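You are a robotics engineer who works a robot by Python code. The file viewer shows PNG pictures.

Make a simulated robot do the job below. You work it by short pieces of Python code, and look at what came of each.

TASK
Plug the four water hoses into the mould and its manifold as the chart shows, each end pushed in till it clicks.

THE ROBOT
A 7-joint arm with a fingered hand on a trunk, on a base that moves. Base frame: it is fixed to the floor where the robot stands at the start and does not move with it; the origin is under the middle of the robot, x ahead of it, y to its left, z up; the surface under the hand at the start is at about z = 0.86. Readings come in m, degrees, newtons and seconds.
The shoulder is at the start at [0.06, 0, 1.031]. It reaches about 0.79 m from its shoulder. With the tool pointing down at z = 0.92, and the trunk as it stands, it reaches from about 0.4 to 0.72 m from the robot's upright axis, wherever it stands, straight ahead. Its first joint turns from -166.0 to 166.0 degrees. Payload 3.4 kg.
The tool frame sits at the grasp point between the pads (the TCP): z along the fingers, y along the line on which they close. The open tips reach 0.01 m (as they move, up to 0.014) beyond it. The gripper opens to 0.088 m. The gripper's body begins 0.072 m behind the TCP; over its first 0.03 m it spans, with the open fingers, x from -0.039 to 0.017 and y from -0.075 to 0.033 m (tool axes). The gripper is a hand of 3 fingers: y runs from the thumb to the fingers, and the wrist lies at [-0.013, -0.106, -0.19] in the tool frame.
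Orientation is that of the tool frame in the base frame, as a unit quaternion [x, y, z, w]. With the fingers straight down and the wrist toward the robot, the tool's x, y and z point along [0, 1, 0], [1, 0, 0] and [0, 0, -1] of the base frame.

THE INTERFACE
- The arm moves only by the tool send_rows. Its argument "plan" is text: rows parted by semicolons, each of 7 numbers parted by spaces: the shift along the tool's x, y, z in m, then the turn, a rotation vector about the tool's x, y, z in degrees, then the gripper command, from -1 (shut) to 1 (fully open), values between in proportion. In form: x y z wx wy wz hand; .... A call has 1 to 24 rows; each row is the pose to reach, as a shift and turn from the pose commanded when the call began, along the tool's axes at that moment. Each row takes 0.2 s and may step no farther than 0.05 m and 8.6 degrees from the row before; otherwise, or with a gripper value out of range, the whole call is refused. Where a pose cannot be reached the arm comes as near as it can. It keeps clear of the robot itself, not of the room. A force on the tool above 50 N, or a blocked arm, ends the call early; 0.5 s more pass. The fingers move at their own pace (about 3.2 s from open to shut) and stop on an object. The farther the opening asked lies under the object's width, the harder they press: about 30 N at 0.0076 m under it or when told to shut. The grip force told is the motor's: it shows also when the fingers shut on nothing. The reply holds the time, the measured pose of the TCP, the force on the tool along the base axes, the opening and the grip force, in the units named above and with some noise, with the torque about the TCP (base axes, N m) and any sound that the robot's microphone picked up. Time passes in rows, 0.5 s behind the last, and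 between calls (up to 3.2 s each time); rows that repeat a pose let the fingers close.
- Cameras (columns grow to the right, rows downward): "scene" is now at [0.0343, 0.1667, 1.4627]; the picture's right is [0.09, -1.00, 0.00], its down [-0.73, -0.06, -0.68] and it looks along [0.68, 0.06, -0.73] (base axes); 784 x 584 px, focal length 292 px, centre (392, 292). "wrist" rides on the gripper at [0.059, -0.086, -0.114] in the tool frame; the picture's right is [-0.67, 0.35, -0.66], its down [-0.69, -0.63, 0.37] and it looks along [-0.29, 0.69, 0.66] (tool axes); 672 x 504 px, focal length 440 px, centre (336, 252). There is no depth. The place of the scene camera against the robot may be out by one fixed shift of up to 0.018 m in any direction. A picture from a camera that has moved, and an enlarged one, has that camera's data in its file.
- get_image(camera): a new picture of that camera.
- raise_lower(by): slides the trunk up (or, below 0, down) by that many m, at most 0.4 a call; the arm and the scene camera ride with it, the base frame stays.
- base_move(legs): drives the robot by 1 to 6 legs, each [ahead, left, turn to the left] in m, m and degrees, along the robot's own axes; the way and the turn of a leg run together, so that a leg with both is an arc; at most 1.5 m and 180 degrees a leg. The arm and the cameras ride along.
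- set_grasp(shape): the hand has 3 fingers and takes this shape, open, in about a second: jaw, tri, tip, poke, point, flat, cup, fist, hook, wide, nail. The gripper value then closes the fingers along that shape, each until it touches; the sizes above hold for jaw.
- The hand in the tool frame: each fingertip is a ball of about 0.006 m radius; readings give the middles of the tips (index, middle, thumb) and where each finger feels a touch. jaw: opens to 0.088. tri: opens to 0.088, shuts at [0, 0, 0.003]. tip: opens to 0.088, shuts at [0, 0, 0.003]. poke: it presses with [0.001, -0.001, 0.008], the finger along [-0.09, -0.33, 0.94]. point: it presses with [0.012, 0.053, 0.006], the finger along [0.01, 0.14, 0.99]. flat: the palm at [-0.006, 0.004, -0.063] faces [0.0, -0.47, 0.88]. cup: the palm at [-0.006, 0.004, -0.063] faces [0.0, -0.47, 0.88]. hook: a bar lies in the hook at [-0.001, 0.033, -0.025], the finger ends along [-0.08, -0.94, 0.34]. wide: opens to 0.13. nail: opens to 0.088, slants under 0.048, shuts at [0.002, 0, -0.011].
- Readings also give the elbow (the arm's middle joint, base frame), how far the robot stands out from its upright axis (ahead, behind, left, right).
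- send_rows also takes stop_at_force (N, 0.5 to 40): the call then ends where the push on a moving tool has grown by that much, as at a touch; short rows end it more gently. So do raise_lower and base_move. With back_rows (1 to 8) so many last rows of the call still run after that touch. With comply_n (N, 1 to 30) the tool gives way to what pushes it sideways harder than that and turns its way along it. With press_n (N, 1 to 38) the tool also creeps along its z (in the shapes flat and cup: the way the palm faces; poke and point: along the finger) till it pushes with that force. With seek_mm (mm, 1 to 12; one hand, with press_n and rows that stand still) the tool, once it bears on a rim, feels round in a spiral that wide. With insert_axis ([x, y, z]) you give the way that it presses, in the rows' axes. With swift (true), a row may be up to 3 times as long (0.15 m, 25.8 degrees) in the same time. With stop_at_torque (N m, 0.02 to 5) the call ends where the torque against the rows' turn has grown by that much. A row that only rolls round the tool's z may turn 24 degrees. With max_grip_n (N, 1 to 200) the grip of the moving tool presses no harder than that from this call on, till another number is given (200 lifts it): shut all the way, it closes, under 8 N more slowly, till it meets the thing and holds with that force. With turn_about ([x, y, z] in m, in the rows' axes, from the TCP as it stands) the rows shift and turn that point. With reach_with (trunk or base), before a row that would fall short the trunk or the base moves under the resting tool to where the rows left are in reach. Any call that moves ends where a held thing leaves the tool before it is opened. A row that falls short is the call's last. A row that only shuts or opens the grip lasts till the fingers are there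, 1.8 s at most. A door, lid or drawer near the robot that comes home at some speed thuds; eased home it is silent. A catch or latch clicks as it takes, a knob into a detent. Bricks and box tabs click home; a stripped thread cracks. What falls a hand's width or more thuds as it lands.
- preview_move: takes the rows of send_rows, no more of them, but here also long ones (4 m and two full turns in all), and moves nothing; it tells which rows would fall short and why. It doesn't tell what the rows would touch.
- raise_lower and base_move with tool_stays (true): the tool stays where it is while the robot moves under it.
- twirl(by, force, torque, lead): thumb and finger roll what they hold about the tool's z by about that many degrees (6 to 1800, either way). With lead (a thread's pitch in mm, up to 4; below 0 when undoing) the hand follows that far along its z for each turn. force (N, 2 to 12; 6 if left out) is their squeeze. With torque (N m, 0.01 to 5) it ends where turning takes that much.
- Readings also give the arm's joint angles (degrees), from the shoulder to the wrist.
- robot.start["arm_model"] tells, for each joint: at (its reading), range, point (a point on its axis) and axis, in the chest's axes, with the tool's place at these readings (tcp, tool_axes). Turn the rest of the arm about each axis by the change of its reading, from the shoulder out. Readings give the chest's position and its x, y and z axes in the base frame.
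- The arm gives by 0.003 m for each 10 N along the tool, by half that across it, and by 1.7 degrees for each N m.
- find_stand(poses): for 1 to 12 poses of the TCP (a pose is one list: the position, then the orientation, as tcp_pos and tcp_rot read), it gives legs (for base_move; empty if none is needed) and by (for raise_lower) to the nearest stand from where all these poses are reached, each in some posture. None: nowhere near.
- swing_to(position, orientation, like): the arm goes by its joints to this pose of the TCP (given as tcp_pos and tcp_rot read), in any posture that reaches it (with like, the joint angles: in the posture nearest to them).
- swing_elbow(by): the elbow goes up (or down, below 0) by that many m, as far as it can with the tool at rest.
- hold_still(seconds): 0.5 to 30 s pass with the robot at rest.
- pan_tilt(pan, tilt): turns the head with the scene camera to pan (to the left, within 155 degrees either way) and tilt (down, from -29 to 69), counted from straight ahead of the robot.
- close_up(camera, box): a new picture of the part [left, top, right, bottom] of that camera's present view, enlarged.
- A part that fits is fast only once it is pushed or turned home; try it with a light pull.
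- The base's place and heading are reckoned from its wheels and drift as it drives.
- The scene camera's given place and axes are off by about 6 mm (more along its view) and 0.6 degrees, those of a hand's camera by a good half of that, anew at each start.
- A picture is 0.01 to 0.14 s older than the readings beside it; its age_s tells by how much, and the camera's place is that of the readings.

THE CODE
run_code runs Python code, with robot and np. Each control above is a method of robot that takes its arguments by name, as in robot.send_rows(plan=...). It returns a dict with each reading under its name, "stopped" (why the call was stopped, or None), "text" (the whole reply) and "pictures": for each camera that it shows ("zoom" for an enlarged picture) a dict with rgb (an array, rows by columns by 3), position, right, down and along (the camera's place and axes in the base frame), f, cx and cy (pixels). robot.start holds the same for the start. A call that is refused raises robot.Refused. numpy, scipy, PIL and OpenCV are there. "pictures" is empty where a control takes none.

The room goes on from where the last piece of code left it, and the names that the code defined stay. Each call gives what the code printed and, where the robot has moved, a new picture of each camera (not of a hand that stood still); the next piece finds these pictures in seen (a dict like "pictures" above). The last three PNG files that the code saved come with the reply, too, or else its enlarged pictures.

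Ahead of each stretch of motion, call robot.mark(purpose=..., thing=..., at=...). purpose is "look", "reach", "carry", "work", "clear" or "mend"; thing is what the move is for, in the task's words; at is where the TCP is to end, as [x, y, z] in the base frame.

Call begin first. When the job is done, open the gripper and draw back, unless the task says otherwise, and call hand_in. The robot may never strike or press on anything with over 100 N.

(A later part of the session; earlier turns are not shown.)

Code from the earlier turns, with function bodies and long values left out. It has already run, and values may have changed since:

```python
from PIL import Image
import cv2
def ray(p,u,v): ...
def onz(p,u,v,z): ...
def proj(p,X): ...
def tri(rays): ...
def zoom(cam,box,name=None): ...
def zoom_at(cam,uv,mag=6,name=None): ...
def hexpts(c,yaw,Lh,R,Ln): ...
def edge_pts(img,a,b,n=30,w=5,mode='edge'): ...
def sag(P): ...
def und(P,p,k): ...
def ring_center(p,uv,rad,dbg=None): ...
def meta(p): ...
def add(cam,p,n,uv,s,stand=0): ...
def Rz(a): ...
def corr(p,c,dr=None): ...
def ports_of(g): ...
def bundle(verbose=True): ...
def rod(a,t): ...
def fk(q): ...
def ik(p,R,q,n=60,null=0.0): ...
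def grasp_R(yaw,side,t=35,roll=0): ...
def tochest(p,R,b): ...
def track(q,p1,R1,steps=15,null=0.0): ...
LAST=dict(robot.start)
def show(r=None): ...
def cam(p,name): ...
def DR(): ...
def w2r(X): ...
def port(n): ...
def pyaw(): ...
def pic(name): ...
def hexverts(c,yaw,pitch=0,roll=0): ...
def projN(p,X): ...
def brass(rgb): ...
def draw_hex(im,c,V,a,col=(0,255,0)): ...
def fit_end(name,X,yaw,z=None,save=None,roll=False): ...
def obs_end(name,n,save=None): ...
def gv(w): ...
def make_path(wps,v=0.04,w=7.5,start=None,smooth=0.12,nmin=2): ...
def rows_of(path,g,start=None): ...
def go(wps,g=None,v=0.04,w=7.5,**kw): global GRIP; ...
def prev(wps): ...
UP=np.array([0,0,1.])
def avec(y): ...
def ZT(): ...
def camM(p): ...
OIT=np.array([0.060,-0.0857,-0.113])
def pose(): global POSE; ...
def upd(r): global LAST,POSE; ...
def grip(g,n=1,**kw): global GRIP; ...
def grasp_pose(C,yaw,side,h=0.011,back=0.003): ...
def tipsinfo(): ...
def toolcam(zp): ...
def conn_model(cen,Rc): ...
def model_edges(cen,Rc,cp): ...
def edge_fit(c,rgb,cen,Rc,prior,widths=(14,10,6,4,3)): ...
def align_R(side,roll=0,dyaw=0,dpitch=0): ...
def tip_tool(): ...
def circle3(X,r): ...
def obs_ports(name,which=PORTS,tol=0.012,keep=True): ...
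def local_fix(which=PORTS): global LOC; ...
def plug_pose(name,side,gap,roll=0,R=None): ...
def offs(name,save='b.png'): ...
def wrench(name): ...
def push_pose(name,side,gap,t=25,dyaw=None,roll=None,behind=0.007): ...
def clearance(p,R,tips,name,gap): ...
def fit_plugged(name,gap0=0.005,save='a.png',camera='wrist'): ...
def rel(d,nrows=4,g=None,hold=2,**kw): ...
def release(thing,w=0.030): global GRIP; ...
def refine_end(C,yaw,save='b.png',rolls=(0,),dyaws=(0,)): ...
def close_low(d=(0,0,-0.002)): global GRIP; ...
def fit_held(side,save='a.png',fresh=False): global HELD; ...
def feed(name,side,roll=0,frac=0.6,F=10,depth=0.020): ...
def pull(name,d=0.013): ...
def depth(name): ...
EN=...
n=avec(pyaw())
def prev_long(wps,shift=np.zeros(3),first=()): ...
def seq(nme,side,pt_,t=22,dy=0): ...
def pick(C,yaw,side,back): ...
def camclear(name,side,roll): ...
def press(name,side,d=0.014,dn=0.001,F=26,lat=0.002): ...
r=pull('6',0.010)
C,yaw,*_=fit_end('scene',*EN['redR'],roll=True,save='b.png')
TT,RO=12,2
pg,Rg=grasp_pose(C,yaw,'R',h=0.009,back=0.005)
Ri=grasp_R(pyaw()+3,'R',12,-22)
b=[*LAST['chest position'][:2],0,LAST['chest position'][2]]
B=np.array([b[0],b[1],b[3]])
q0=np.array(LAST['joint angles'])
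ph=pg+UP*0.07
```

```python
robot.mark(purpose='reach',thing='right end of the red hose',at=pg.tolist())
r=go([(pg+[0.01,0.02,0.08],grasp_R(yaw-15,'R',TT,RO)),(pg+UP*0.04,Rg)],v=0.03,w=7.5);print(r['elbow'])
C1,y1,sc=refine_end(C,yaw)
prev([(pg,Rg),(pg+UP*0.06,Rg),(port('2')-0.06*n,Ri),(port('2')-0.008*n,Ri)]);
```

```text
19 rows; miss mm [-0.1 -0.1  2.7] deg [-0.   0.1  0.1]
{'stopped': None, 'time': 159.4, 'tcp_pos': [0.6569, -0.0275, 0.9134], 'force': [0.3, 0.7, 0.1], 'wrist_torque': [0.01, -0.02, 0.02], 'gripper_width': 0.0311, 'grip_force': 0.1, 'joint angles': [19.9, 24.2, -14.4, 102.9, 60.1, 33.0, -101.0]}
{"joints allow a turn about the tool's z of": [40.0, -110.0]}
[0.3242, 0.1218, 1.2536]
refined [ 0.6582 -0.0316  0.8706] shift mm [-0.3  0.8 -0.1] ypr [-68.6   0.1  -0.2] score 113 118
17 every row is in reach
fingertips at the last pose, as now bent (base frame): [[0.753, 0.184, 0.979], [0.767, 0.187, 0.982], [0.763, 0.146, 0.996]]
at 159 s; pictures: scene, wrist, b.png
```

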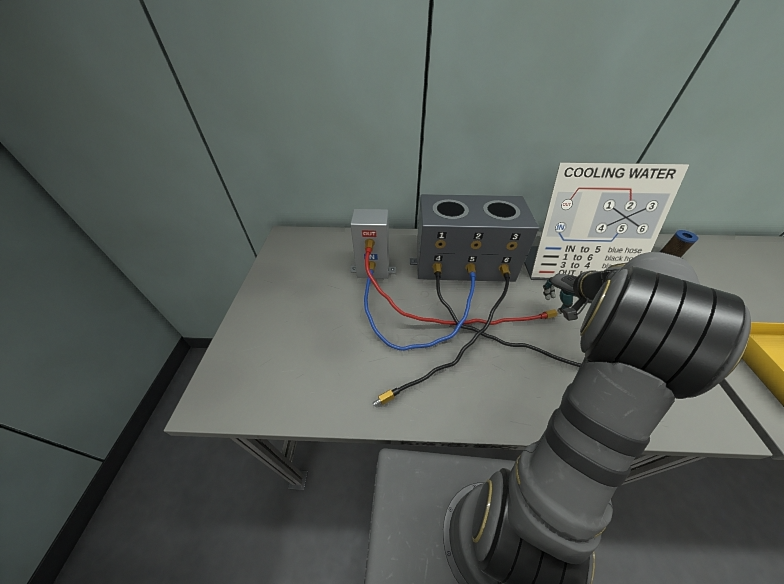

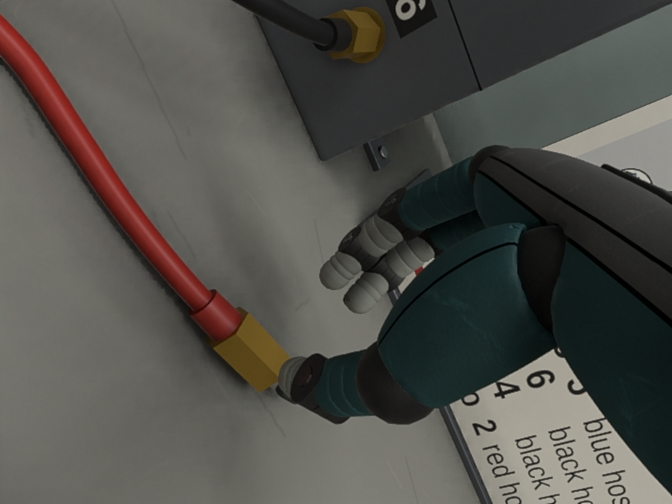

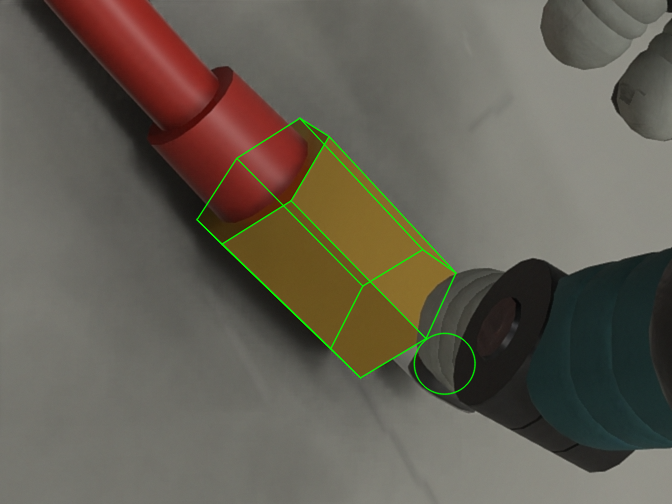

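```python
C=C1;yaw=y1;pick(C,yaw,'R',0.005)
```

```text
12 rows; miss mm [1.5 0.6 5.2] deg [ 0.   0.2 -0.3]
{'stopped': "stopped in row 12: the force on the tool changed by as much as was asked; the commanded pose now lies on the row's line, as far along as the tool got", 'time': 162.6, 'tcp_pos': [0.6568, -0.027, 0.8713], 'force': [-0.7, 0.3, 2.6], 'wrist_torque': [-0.04, 0.02, -0.03], 'gripper_width': 0.031, 'grip_force': 0.1, 'joint angles': [22.0, 29.3, -12.4, 104.0, 69.5, 31.1, -112.7]}
{'touch': [None, None, [0.0026, -0.0247, 0.0106]], "joints allow a turn about the tool's z of": [20.0, -130.0], 'stopped in row 12': "the force on the tool changed by as much as was asked; the commanded pose now lies on the row's line, as far along as the tool got"}
[ 0.6577 -0.0265  0.8718]
tip heights [np.float64(0.009), np.float64(0.011), np.float64(0.0089)] touch heights [None, None, np.float64(0.0001)]
{'stopped': None, 'time': 165.4, 'tcp_pos': [0.656, -0.0267, 0.8698], 'force': [0.6, 0.8, 1.4], 'wrist_torque': [0.02, -0.03, 0.01], 'gripper_width': 0.0045, 'grip_force': 30.5, 'joint angles': [22.3, 29.5, -12.0, 104.2, 70.2, 31.0, -113.7]}
{'mean force': [-1.18, 0.3, 5.01], 'touch': [[0.002, 0.0123, -0.0191], None, [-0.002, -0.0043, -0.0214]], "joints allow a turn about the tool's z of": [20.0, -130.0]}
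[[0.0035, 0.0044, 0.0017], [-0.011, 0.0034, 0.0012], [-0.0015, 0.0013, -0.0024]] [ 0.6556 -0.0266  0.8686]
tip heights [np.float64(0.0064), np.float64(0.0098), np.float64(0.0113)] touch heights [np.float64(0.0273), None, np.float64(0.0298)]
Traceback (most recent call last):
  File "code73", line 2, in <module>
    C=C1;yaw=y1;pick(C,yaw,'R',0.005)
                ~~~~^^^^^^^^^^^^^^^^^
  File "code59", line 8, in pick
    close_low();fit_held(side,fresh=True)
                ~~~~~~~~^^^^^^^^^^^^^^^^^
  File "code46", line 12, in fit_held
    n_,lab,stt,ce=cv2.connectedComponentsWithStats(brass(zp['rgb']));k=min([i for i in range(1,n_) if stt[i,4]>3000],key=lambda i:np.linalg.norm(ce[i]-proj(c,mid)))
                                                                       ~~~^^^^^^^^^^^^^^^^^^^^^^^^^^^^^^^^^^^^^^^^^^^^^^^^^^^^^^^^^^^^^^^^^^^^^^^^^^^^^^^^^^^^^^^^^^
ValueError: min() iterable argument is empty
at 166 s; pictures: scene, wrist, b.png
```

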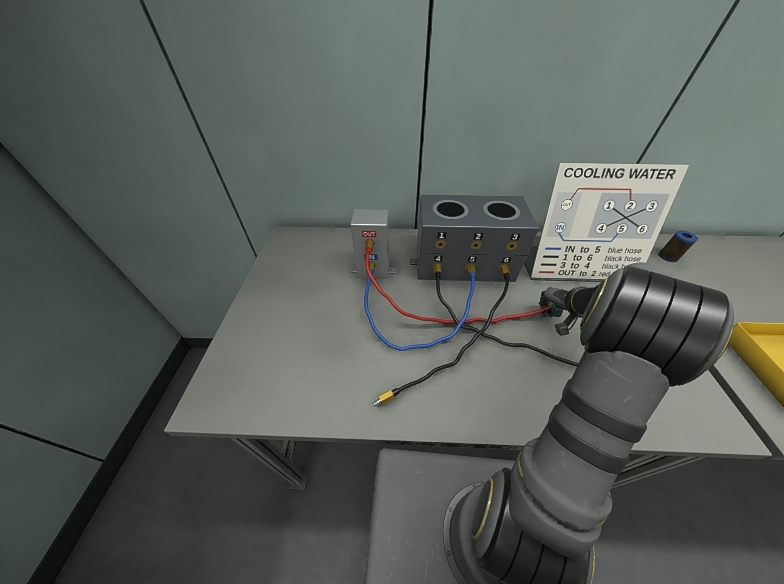

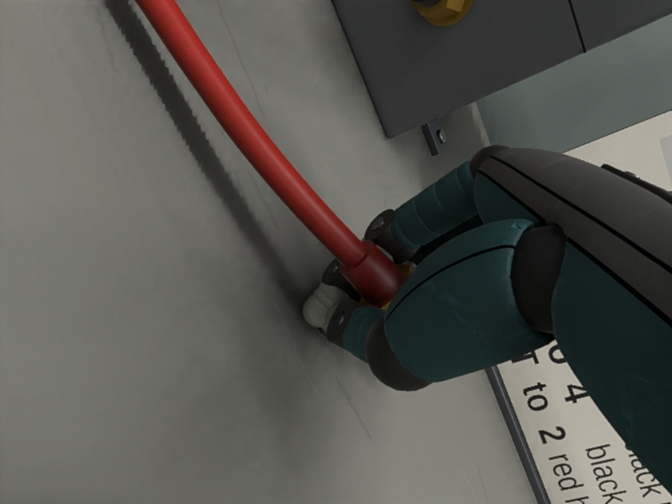

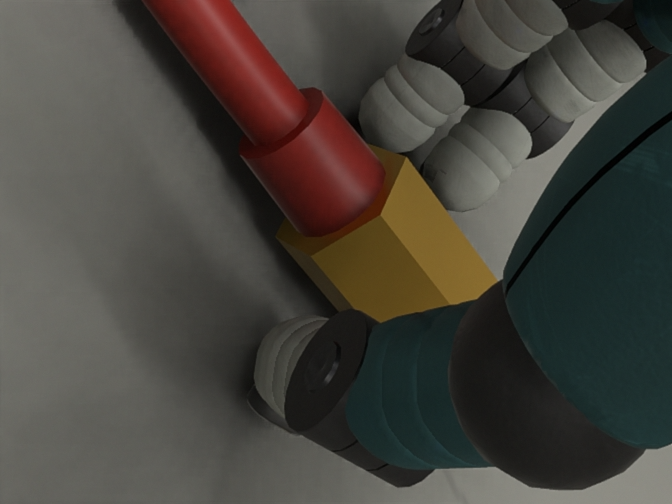

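```python
z=zoom_at('wrist',(375,285),3.5,'a.png');zs=zoom_at('scene',(555,308),6)
Image.fromarray(cv2.resize(zs['rgb'][172:412,242:562],None,fx=3,fy=3,interpolation=cv2.INTER_CUBIC)).save('b.png')
```

```text
at 166 s; pictures: a.png, b.png
```

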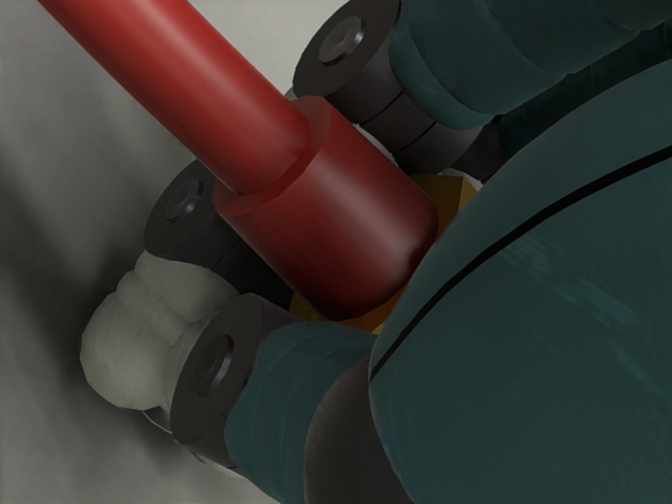

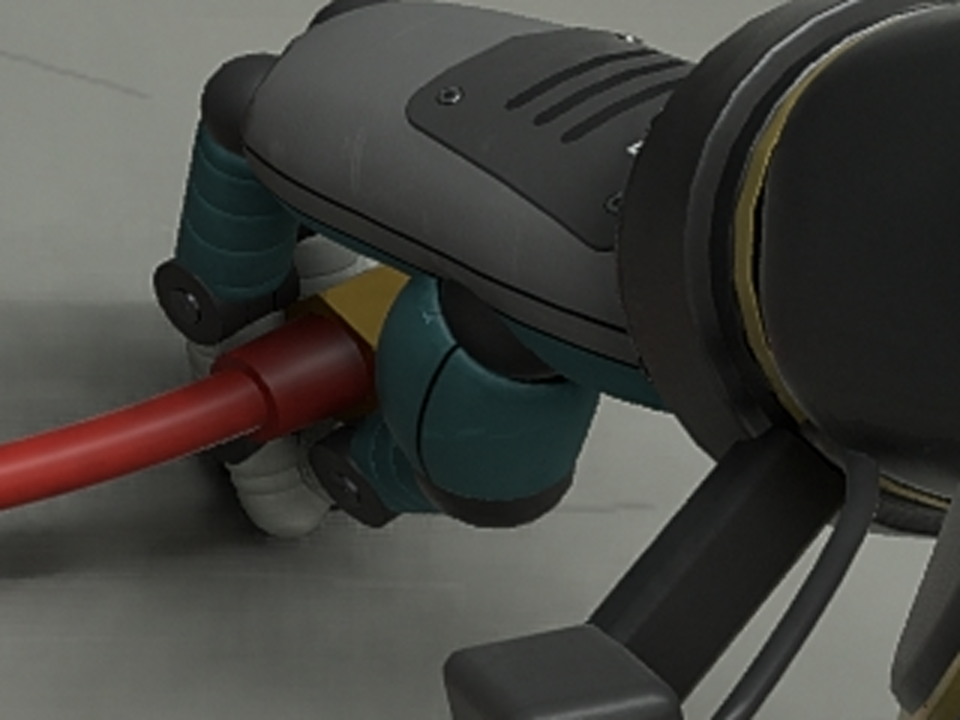

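```python
p,R=pose();p2=p+[-0.045,-0.008,0.004];R2=Rz(-13)@R
robot.mark(purpose='mend',thing='right end of the red hose',at=p2.tolist())
r=go([(p+[-0.01,-0.002,0.008],Rz(-3)@R),(p2+UP*0.003,R2),(p2,R2)],v=0.012,w=4)
GRIP=gv(0.030);r=upd(robot.send_rows(plan='; '.join('0 0 0 0 0 0 %.3f'%gv(w) for w in (0.008,0.014,0.02,0.026,0.030))));show()
z=zoom_at('wrist',(310,330),2.2,'a.png')
```

```text
7 rows; miss mm [ 1.  -0.9 -1.6] deg [-0.   0.   0.3]
{'stopped': None, 'time': 167.7, 'tcp_pos': [0.6124, -0.0348, 0.8723], 'force': [0.2, -0.1, 0.4], 'wrist_torque': [0.02, 0.0, 0.0], 'gripper_width': 0.0008, 'grip_force': 13.8, 'joint angles': [23.0, 21.0, -12.0, 116.9, 77.9, 21.3, -114.7]}
{'touch': [[0.0042, 0.0097, -0.0207], None, [0.0001, -0.0046, -0.0205]], "joints allow a turn about the tool's z of": [10.0, -160.0]}
{'stopped': None, 'time': 170.6, 'tcp_pos': [0.6121, -0.0344, 0.8722], 'force': [1.2, 0.1, 0.9], 'wrist_torque': [0.02, 0.03, 0.02], 'gripper_width': 0.0331, 'grip_force': 0.1, 'joint angles': [23.5, 20.8, -11.5, 117.3, 79.6, 21.3, -116.6]}
{'mean force': [0.18, -0.02, 0.06], 'touch': [None, None, [0.0026, -0.0276, 0.0105]], "joints allow a turn about the tool's z of": [10.0, -160.0]}
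at 171 s; pictures: scene, wrist, a.png
```

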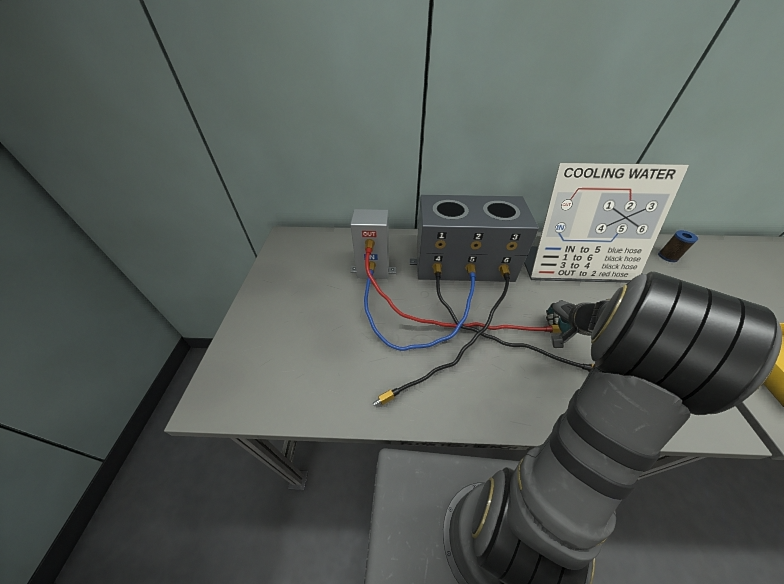

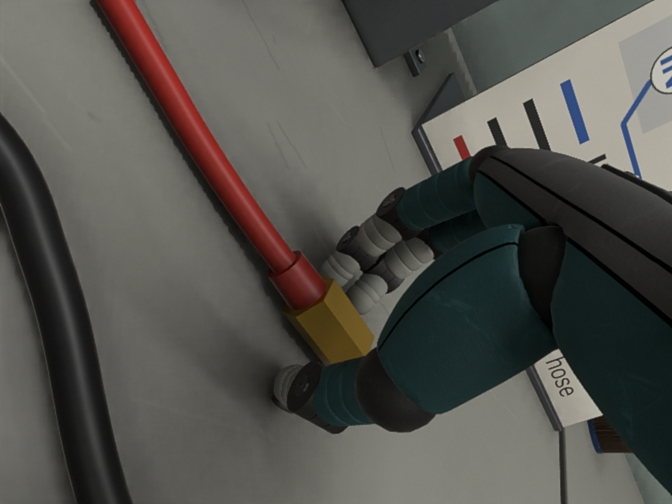

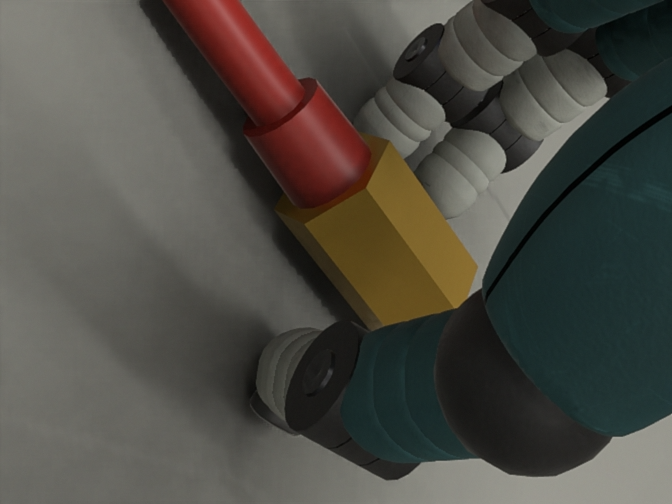

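```python
C,yaw,sc=refine_end(np.array([0.618,-0.04,0.8705]),-83,dyaws=(-5,0,5))
TT,RO=17,2
pg,Rg=grasp_pose(C,yaw,'L',h=0.009,back=0.003);p,R=pose()
print('wrist',pg+Rg@[-0.013,-0.106,-0.19],'cam',pg+Rg@OIT)
W=[(p+UP*0.04,Rz(-5)@R),(pg+UP*0.06,grasp_R(yaw+90,'L',8,0)),(pg+UP*0.04-0.01*avec(yaw),Rg)]
Ri=grasp_R(pyaw(),'L',20,-8)
prev(W+[(pg,Rg),(pg+UP*0.06,Rg),(port('2')-0.06*n,Ri),(port('2')-0.008*n,Ri)]);
```

```text
refined [ 0.6137 -0.0359  0.8688] shift mm [-4.3  4.1 -1.7] ypr [-83.    0.2  -0.2] score 88 89
wrist [0.7156 0.048  1.0448] cam [ 0.7048 -0.0463  0.9932]
43 would fall short: row 17, 18, 19, 20, 21, 22, 23, 24 (row 17: joint 7 at its end (1 is at the shoulder); short by 0.014 m and 104.0 degrees; another posture of the arm reaches the last pose; with reach_with the robot looks for a place from which the rows are in reach)
fingertips at the last pose, as now bent (base frame): [[0.767, 0.146, 0.988], [0.753, 0.146, 0.984], [0.759, 0.191, 0.994]]
at 171 s; pictures: scene, wrist, b.png
```

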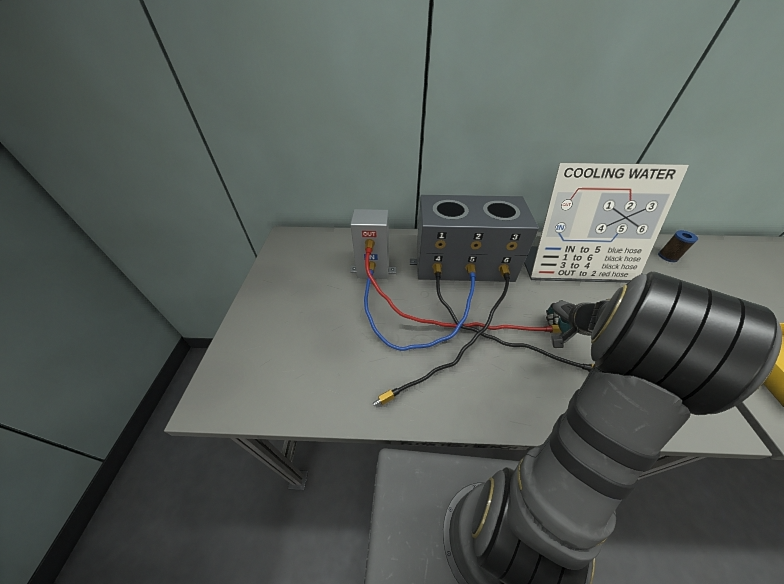

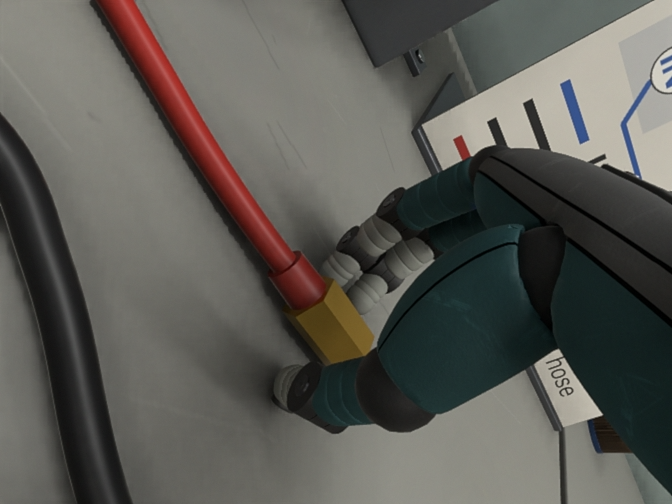

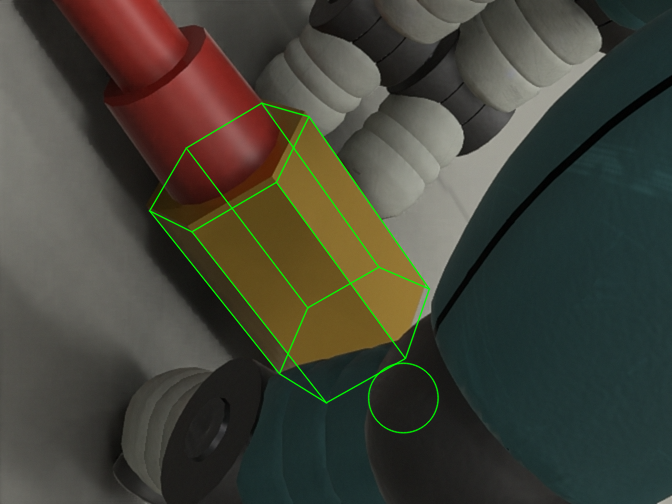

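```python
yg=yaw+7
pg,Rg=grasp_pose(C,yg,'L',h=0.009,back=0.003);print('wrist',pg+Rg@[-0.013,-0.106,-0.19])
q0=np.array(LAST['joint angles'])
for h,ro in ((0.07,-20),(0.09,-30)):
    W=[(p+UP*0.04,Rz(-5)@R),(pg+UP*h,grasp_R(yaw+130,'L',0,ro)),(pg+UP*h,grasp_R(yaw+70,'L',10,ro)),(pg+UP*0.04-0.01*avec(yaw),Rg)]
    prev(W);prev(W+[(pg,Rg),(pg+UP*0.06,Rg),(port('2')-0.06*n,Ri),(port('2')-0.008*n,Ri)]);q=q0
    for tp in W+[(pg,Rg)]:
        q,e,ps=track(q,*tochest(*tp,b),steps=10);print('  ->',q.round(0),round(e,4),np.linalg.norm(ps[5]-ps[1]).round(3))
```

```text
wrist [0.7046 0.0598 1.0448]
28 every row is in reach
fingertips at the last pose, as now bent (base frame): [[0.592, -0.035, 0.912], [0.589, -0.022, 0.908], [0.636, -0.019, 0.91]]
43 every row is in reach
fingertips at the last pose, as now bent (base frame): [[0.767, 0.146, 0.988], [0.753, 0.146, 0.984], [0.759, 0.191, 0.994]]
  -> [ 16.  15. -17. 118.  63.  20. -94.] 0.0002 0.357
  -> [-12.  30. -50.  94.  25.  51.  -1.] 0.0 0.443
  -> [-30.  39. -70.  98.  28.  55.  63.] 0.0 0.427
  -> [-23.  73. -77.  66.  29.  97. 131.] 0.0 0.517
  -> [-22.  77. -74.  66.  31.  93. 133.] 0.0 0.518
30 every row is in reach
fingertips at the last pose, as now bent (base frame): [[0.592, -0.035, 0.912], [0.589, -0.022, 0.908], [0.636, -0.019, 0.91]]
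44 every row is in reach
fingertips at the last pose, as now bent (base frame): [[0.767, 0.146, 0.988], [0.753, 0.146, 0.984], [0.759, 0.191, 0.994]]
  -> [ 16.  15. -17. 118.  63.  20. -94.] 0.0002 0.357
  -> [ -3.  36. -46.  79.  26.  68.  -1.] 0.0 0.484
  -> [-20.  33. -64.  94.  30.  62.  59.] 0.0 0.441
  -> [-23.  71. -74.  66.  26.  96. 133.] 0.0 0.517
  -> [-21.  75. -71.  66.  28.  92. 134.] 0.0 0.518
at 171 s; pictures: scene, wrist
```

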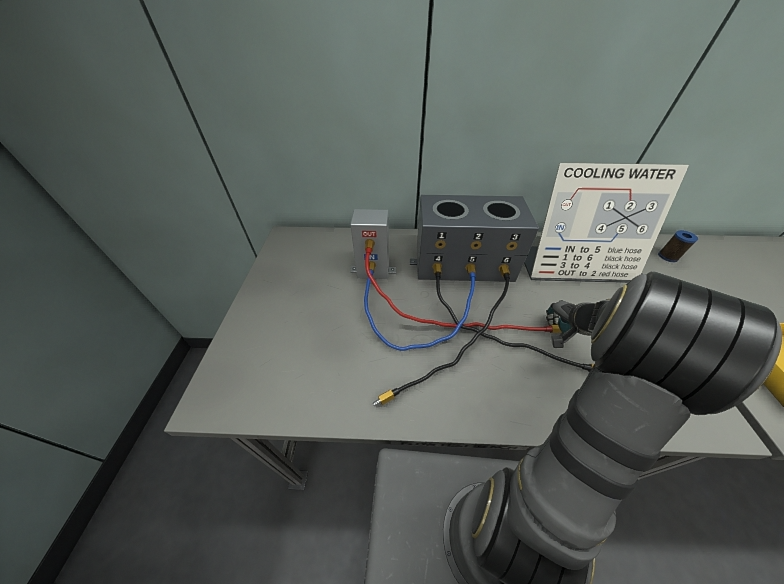

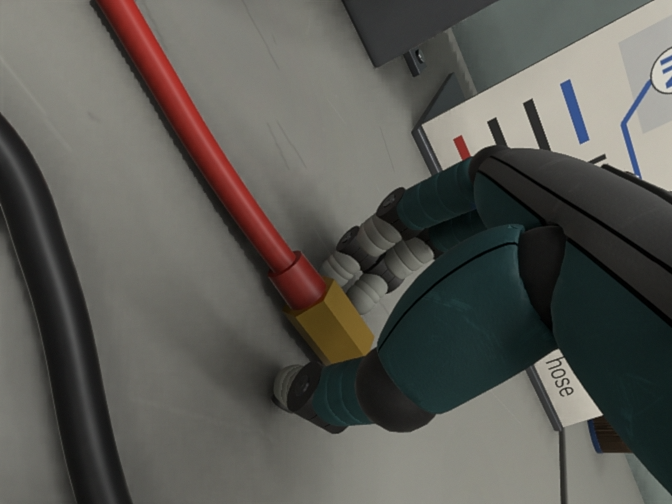

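```python
h,ro=0.075,-24
W=[(p+UP*0.04,Rz(-3)@R),(pg+UP*h,grasp_R(yaw+130,'L',0,ro)),(pg+UP*h,grasp_R(yaw+70,'L',10,ro)),(pg+UP*0.04-0.01*avec(yaw),Rg)]
robot.mark(purpose='mend',thing='grip the right end of the red hose anew',at=pg.tolist())
r=go(W,v=0.02,w=7.8);print(r['elbow'])
C1,y1,sc=refine_end(np.array([*C[:2],0.8703]),yaw,dyaws=(-4,0,4));zoom_at('scene',(520,260),4,'a.png');
```

```text
29 rows; miss mm [0.5 1.5 1.1] deg [-0.3  0.3  0.3]
{'stopped': None, 'time': 177.5, 'tcp_pos': [0.6114, -0.0233, 0.9125], 'force': [0.3, 0.2, 0.4], 'wrist_torque': [-0.03, 0.03, -0.02], 'gripper_width': 0.0311, 'grip_force': 0.0, 'joint angles': [-22.5, 72.5, -75.5, 65.1, 27.4, 97.0, 131.5]}
{"joints allow a turn about the tool's z of": [50.0, -140.0]}
[0.441, 0.2417, 1.1022]
refined [ 0.614  -0.0357  0.8701] shift mm [ 0.3  0.3 -0.2] ypr [-82.6  -0.3   0.2] score 132 133
at 178 s; pictures: scene, wrist, b.png, a.png
```

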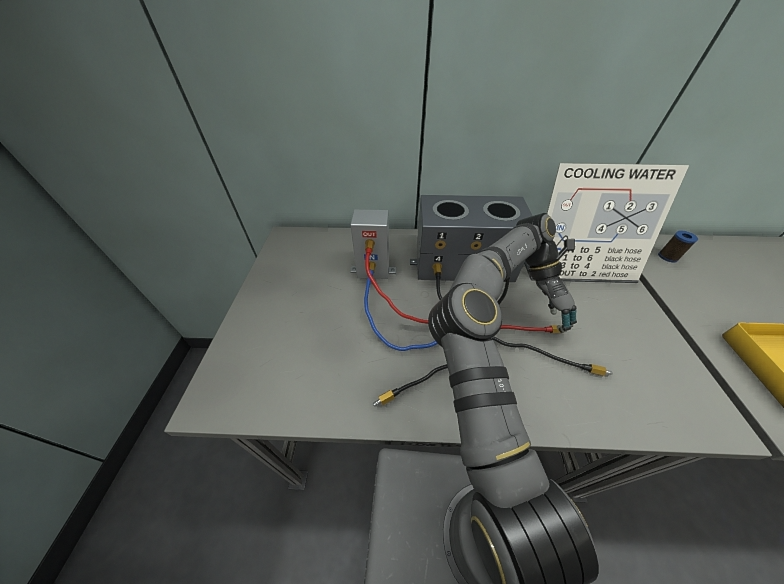

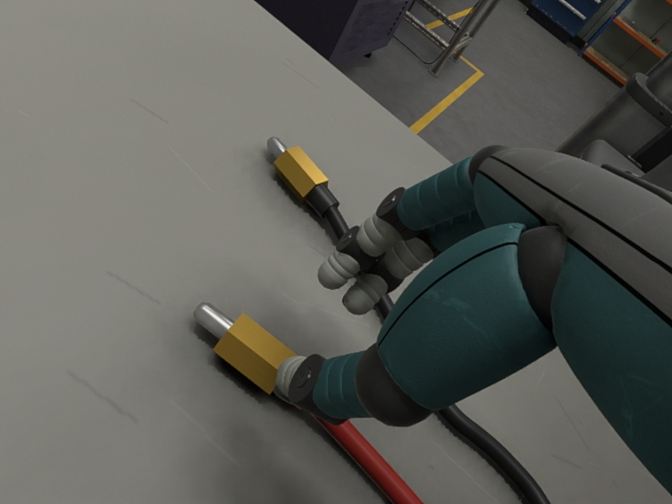

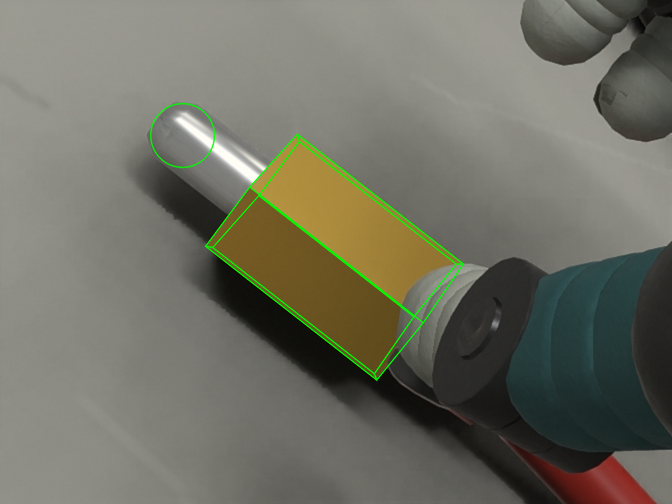

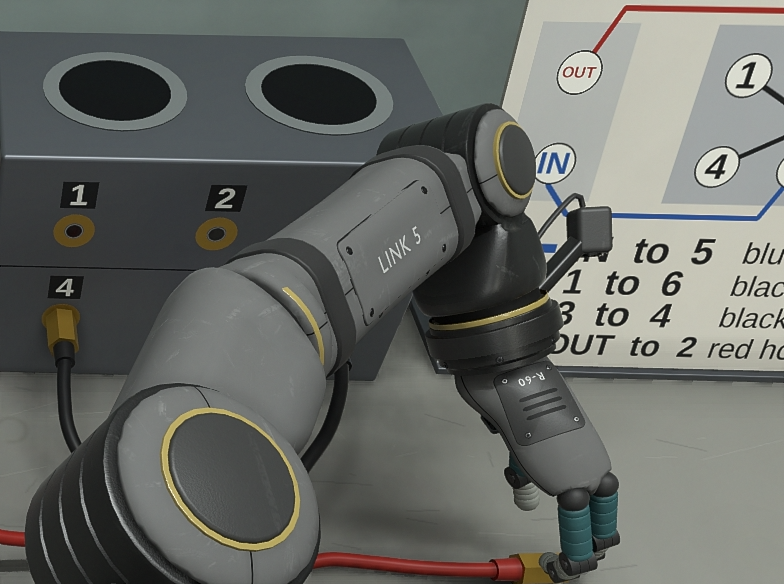

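```python
C=C1;yaw=y1;pick(C,yaw+7,'L',0.003)
```

```text
12 rows; miss mm [-0.9 -0.9  4.4] deg [ 0.4 -0.1 -0.2]
{'stopped': "stopped in row 12: the force on the tool changed by as much as was asked; the commanded pose now lies on the row's line, as far along as the tool got", 'time': 180.7, 'tcp_pos': [0.6121, -0.0348, 0.8726], 'force': [0.0, 1.6, 3.8], 'wrist_torque': [0.04, 0.07, -0.03], 'gripper_width': 0.031, 'grip_force': 0.0, 'joint angles': [-20.1, 75.8, -72.4, 64.8, 29.4, 93.0, 132.9]}
{'touch': [None, [-0.0126, 0.0169, 0.0085], None], "joints allow a turn about the tool's z of": [50.0, -160.0], 'stopped in row 12': "the force on the tool changed by as much as was asked; the commanded pose now lies on the row's line, as far along as the tool got"}
[ 0.6125 -0.0336  0.8711]
tip heights [np.float64(0.0107), np.float64(0.006), np.float64(0.0088)] touch heights [None, np.float64(-0.0001), None]
{'stopped': None, 'time': 183.2, 'tcp_pos': [0.6126, -0.0351, 0.8725], 'force': [-0.8, -1.3, 4.1], 'wrist_torque': [-0.03, 0.04, -0.01], 'gripper_width': 0.0125, 'grip_force': 29.6, 'joint angles': [-20.0, 75.9, -72.4, 64.5, 29.4, 93.1, 133.1]}
{'mean force': [-1.29, -0.15, 5.53], 'touch': [[0.0051, 0.0113, 0.0038], [-0.0105, 0.0107, 0.0025], [-0.0004, -0.0083, 0.0002]], "joints allow a turn about the tool's z of": [50.0, -160.0]}
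[[0.005, 0.013, 0.0036], [-0.0096, 0.0131, 0.0026], [0.0012, -0.0116, 0.0024]] [ 0.6131 -0.0338  0.871 ]
tip heights [np.float64(0.0094), np.float64(0.0062), np.float64(0.0087)] touch heights [np.float64(0.0092), np.float64(0.0059), np.float64(0.0104)]
held score 130 / 135 cen [ 0.0018  0.0009 -0.0006] axis [0.9191 0.028  0.3931] yaw -77.7 pitch -6.4
  tips in plug frame [[4.9, -12.2, 0.8], [-8.9, -14.0, -3.7], [0.3, 11.2, -6.3]]
at 183 s; pictures: scene, wrist, b.png, a.png
```

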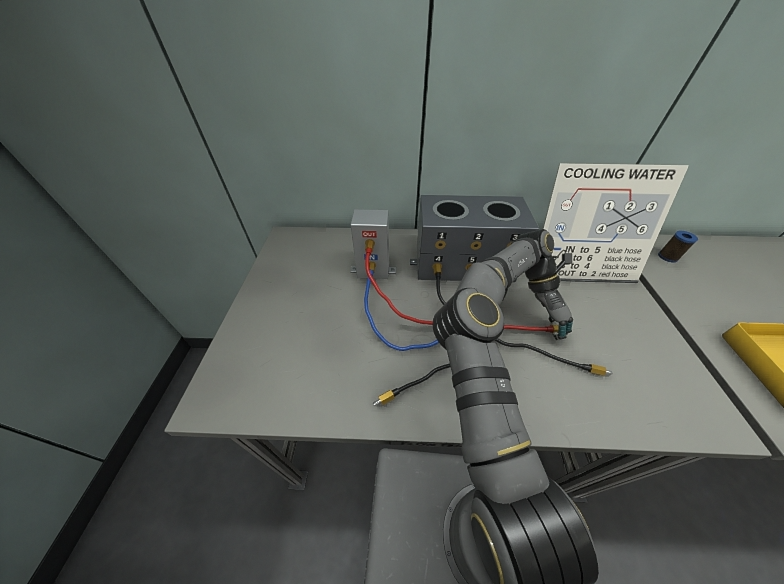

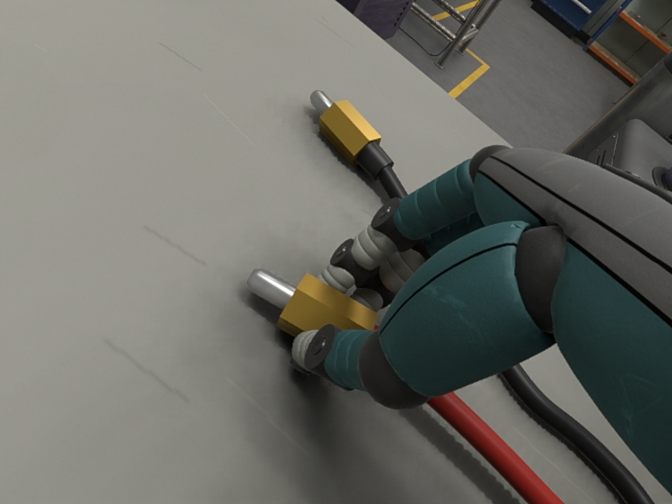

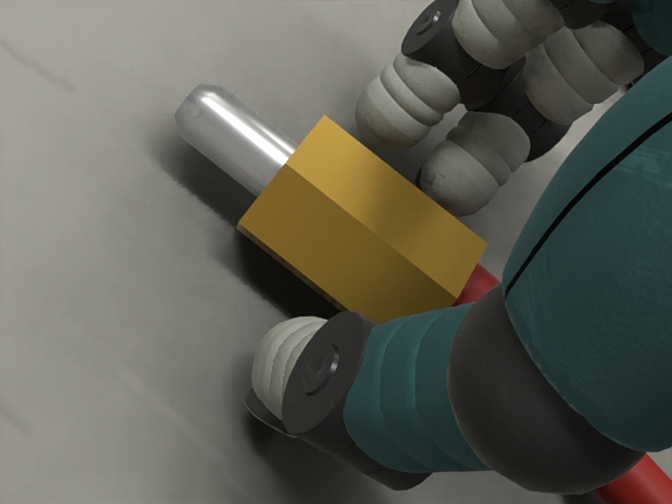

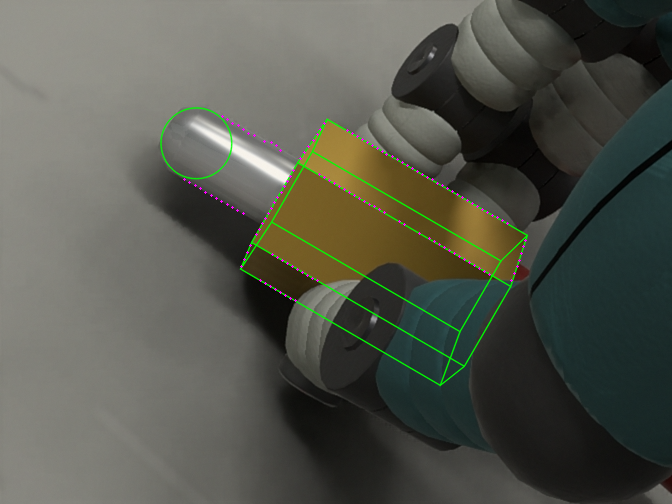

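```python
LOC=np.array([0,-0.001,-0.0005]);p,R=pose();RL=-4;tp=plug_pose('2','L',0.022,roll=RL);camclear('2','L',RL)
robot.mark(purpose='carry',thing='red hose end to port 2',at=tp[0].tolist())
r=go([(p+[-0.003,0.01,0.045],grasp_R(yaw+11,'L',TT+5,RO)),(np.array([0.63,0.07,0.975]),grasp_R(-42,'L',26,0)),tp],v=0.02,w=6);print(r['fingertips'])
local_fix(['2','3']);fit_held('L',fresh=True);e=offs('2');camclear('2','L',RL)
```

```text
camera at full push (in,left,up) rel port [-0.002  0.077  0.131]
18 rows; miss mm [ 0.5  1.6 -3.7] deg [-0.1 -0.4 -0.1]
{'stopped': None, 'time': 187.3, 'tcp_pos': [0.7133, 0.1646, 0.986], 'force': [-0.3, -0.3, -1.3], 'wrist_torque': [-0.03, -0.01, 0.02], 'gripper_width': 0.0126, 'grip_force': 29.0, 'joint angles': [-62.0, 47.3, -76.4, 92.2, 17.6, 48.4, 87.6]}
{'touch': [[0.0069, 0.0096, 0.0047], [-0.0079, 0.0087, 0.0009], [0.0004, -0.01, 0.002]], "joints allow a turn about the tool's z of": [100.0, -70.0]}
[[0.0062, 0.0123, 0.0028], [-0.0096, 0.0131, 0.0026], [0.0011, -0.0124, 0.0024]]
local ['2', '3'] [ 1.4 -0.2 -0.2] res [-0.2  0.2  0.5 -0.2]
held score 138 / 140 cen [ 0.0023  0.0001 -0.0003] axis [0.9093 0.0297 0.4152] yaw 3.2 pitch -1.0
  tips in plug frame [[5.2, -12.0, 1.7], [-9.2, -14.7, -4.2], [-0.4, 11.5, -5.8]]
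tip - port (in, left, up) mm [-22.3   1.5  -4.5] axis [ 0.9998 -0.0017 -0.0173]
camera at full push (in,left,up) rel port [-0.004  0.077  0.132]
at 187 s; pictures: scene, wrist, a.png, b.png
```

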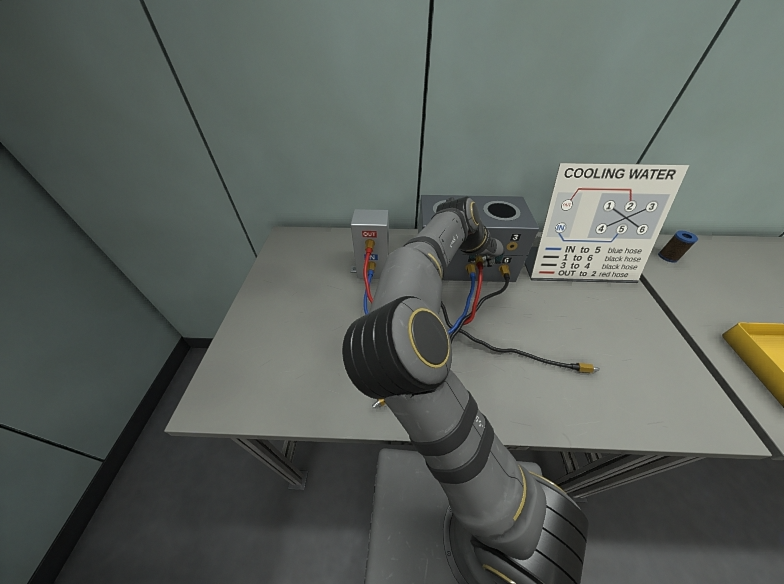

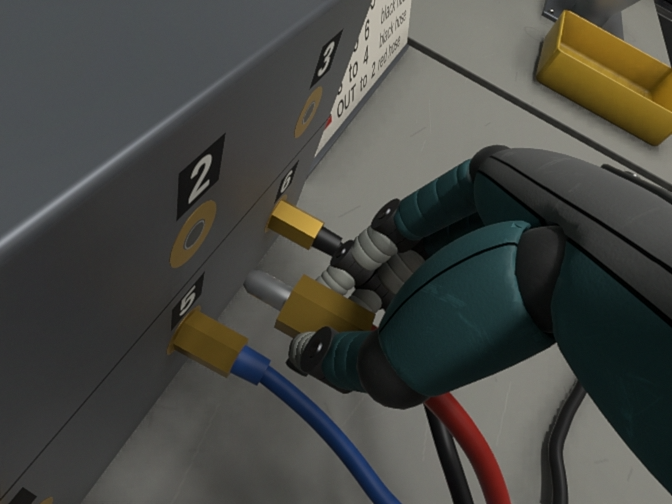

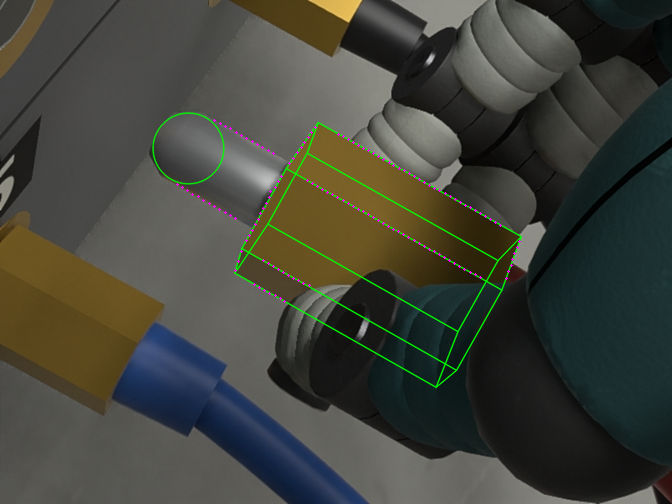

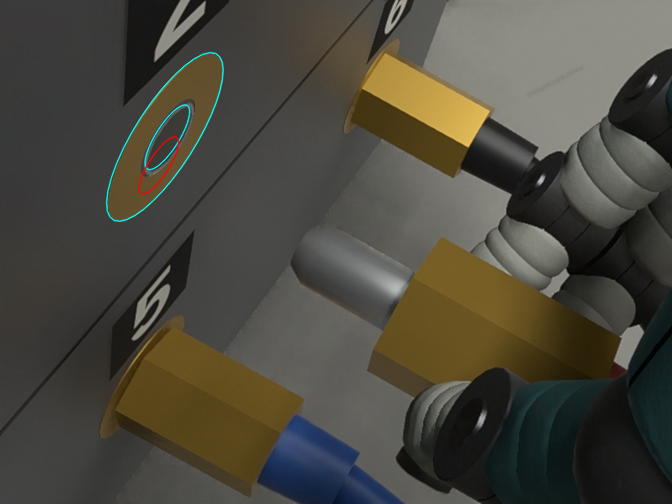

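```python
def approach(name,which,RL):
    global LOC
    r=go([plug_pose(name,'L',0.006,roll=RL)],v=0.008,w=3)
    L0=LOC.copy();o=local_fix(which)
    if not o: LOC=L0
    fit_held('L');e=offs(name,'c.png')
    if np.hypot(e[1],e[2])<0.003:
        r=feed(name,'L',roll=RL);print('depth',depth(name))
        fit_held('L')
approach('2',['2','3'],RL)
```

```text
5 rows; miss mm [-1.7  0.   1. ] deg [-0.2  0.5  0.2]
{'stopped': None, 'time': 189.0, 'tcp_pos': [0.7292, 0.1649, 0.9892], 'force': [-0.1, 0.1, -1.0], 'wrist_torque': [-0.02, -0.06, 0.0], 'gripper_width': 0.0119, 'grip_force': 30.0, 'joint angles': [-58.3, 48.4, -74.5, 88.0, 18.4, 49.2, 87.1]}
{'touch': [[0.0041, 0.0097, 0.0042], [-0.0091, 0.0087, 0.0005], [0.0005, -0.0093, 0.0006]], "joints allow a turn about the tool's z of": [80.0, -70.0]}
local ['2'] [ 0.9 -0.4  0.5] res [0.1 0.2]
held score 136 / 137 cen [ 0.0023  0.0003 -0.0005] axis [0.9046 0.043  0.424 ] yaw 2.8 pitch -1.1
  tips in plug frame [[4.4, -12.4, 1.5], [-10.0, -12.3, -4.3], [-0.5, 11.4, -5.7]]
tip - port (in, left, up) mm [-7.3 -0.2 -0.1] axis [ 0.9998 -0.0088 -0.0199]
12 rows; miss mm [-8.7 -3.5 -0.9] deg [ 0.2 -0.2 -0.6]
{'stopped': "stopped in row 12: the force on the tool changed by as much as was asked; the commanded pose now lies on the row's line, as far along as the tool got", 'time': 191.9, 'tcp_pos': [0.748, 0.164, 0.9906], 'force': [-5.3, -0.5, -0.7], 'wrist_torque': [-0.03, -0.04, -0.03], 'gripper_width': 0.0114, 'grip_force': 30.2, 'joint angles': [-53.7, 50.5, -72.1, 82.3, 19.5, 50.6, 87.8]}
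{'touch': [[0.0044, 0.0091, 0.0041], [-0.0093, 0.0093, 0.0015], [-0.001, -0.0086, 0.0008]], "joints allow a turn about the tool's z of": [60.0, -60.0], 'stopped in row 12': "the force on the tool changed by as much as was asked; the commanded pose now lies on the row's line, as far along as the tool got"}
on plug: F [5.3 0.2 0.7] M about socket [0.03  0.048 0.041]
depth 0.011055919592543623
held score 121 / 126 cen [ 0.0005  0.0005 -0.0007] axis [ 0.9029 -0.0521  0.4267] yaw 7.9 pitch -0.1
  tips in plug frame [[4.8, -12.4, 1.3], [-8.3, -12.7, -4.7], [-0.3, 11.6, -6.7]]
at 192 s; pictures: scene, wrist, c.png, a.png
```

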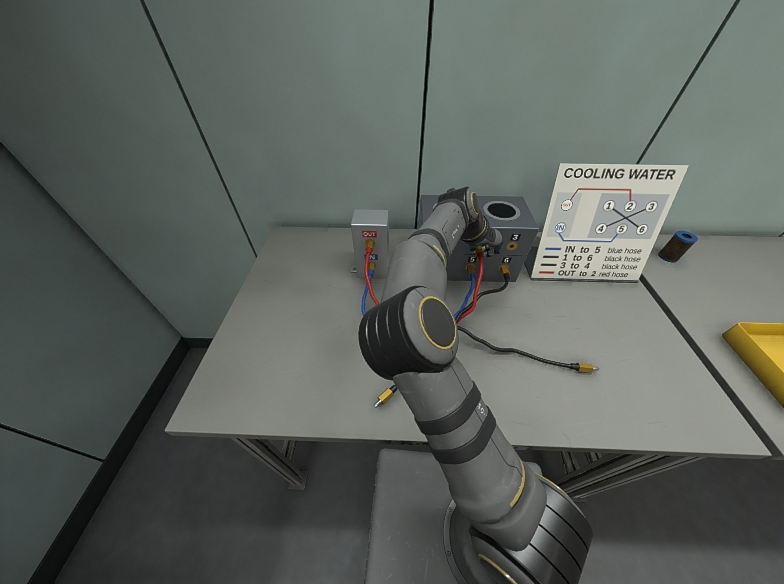

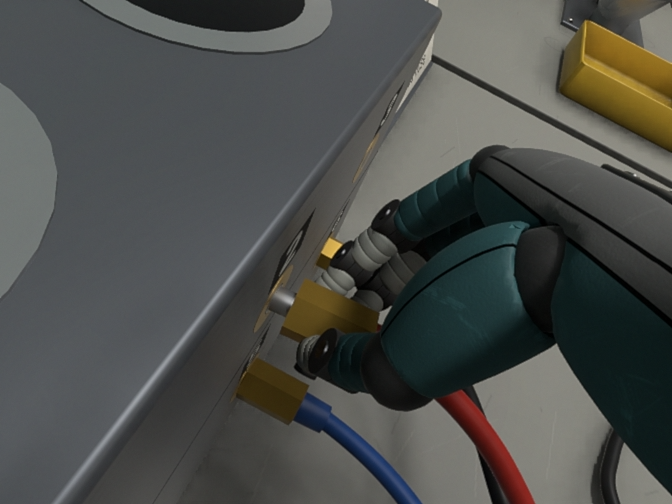

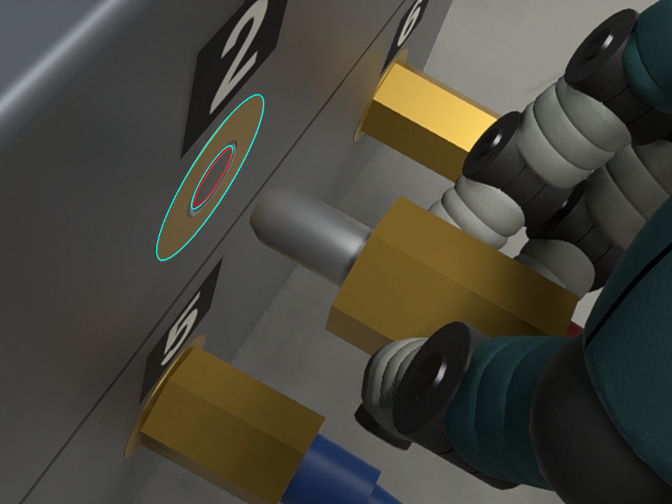

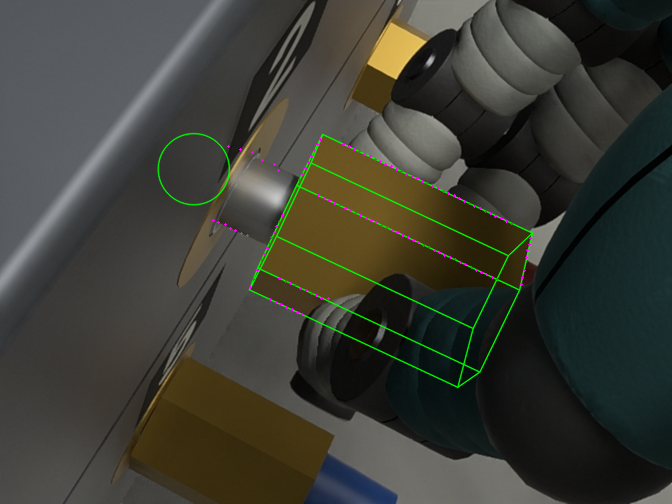

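```python
r=press('2','L',d=0.0135,lat=0.0025,dn=0.0012)
z=zoom_at('wrist',(310,320),3,'a.png')
```

```text
6 rows; miss mm [-5.  -1.1  1.9] deg [-0.2  0.3 -0.2]
{'stopped': None, 'time': 193.3, 'tcp_pos': [0.7542, 0.1653, 0.9902], 'force': [-21.3, -3.5, -1.0], 'wrist_torque': [-0.03, -0.01, -0.24], 'gripper_width': 0.0117, 'grip_force': 29.9, 'joint angles': [-51.3, 52.0, -70.9, 78.8, 19.9, 52.2, 88.2]}
{'touch': [[0.004, 0.0099, 0.0035], [-0.0104, 0.0095, 0.001], [-0.0058, -0.0075, 0.0]], "joints allow a turn about the tool's z of": [50.0, -70.0]}
on plug: F [21.5  2.3  1. ] M about socket [0.031 0.007 0.226]
[[0.0032, 0.0122, 0.0036], [-0.0108, 0.0121, 0.0025], [-0.0069, -0.0113, 0.0015]]
at 193 s; pictures: scene, wrist, a.png
```

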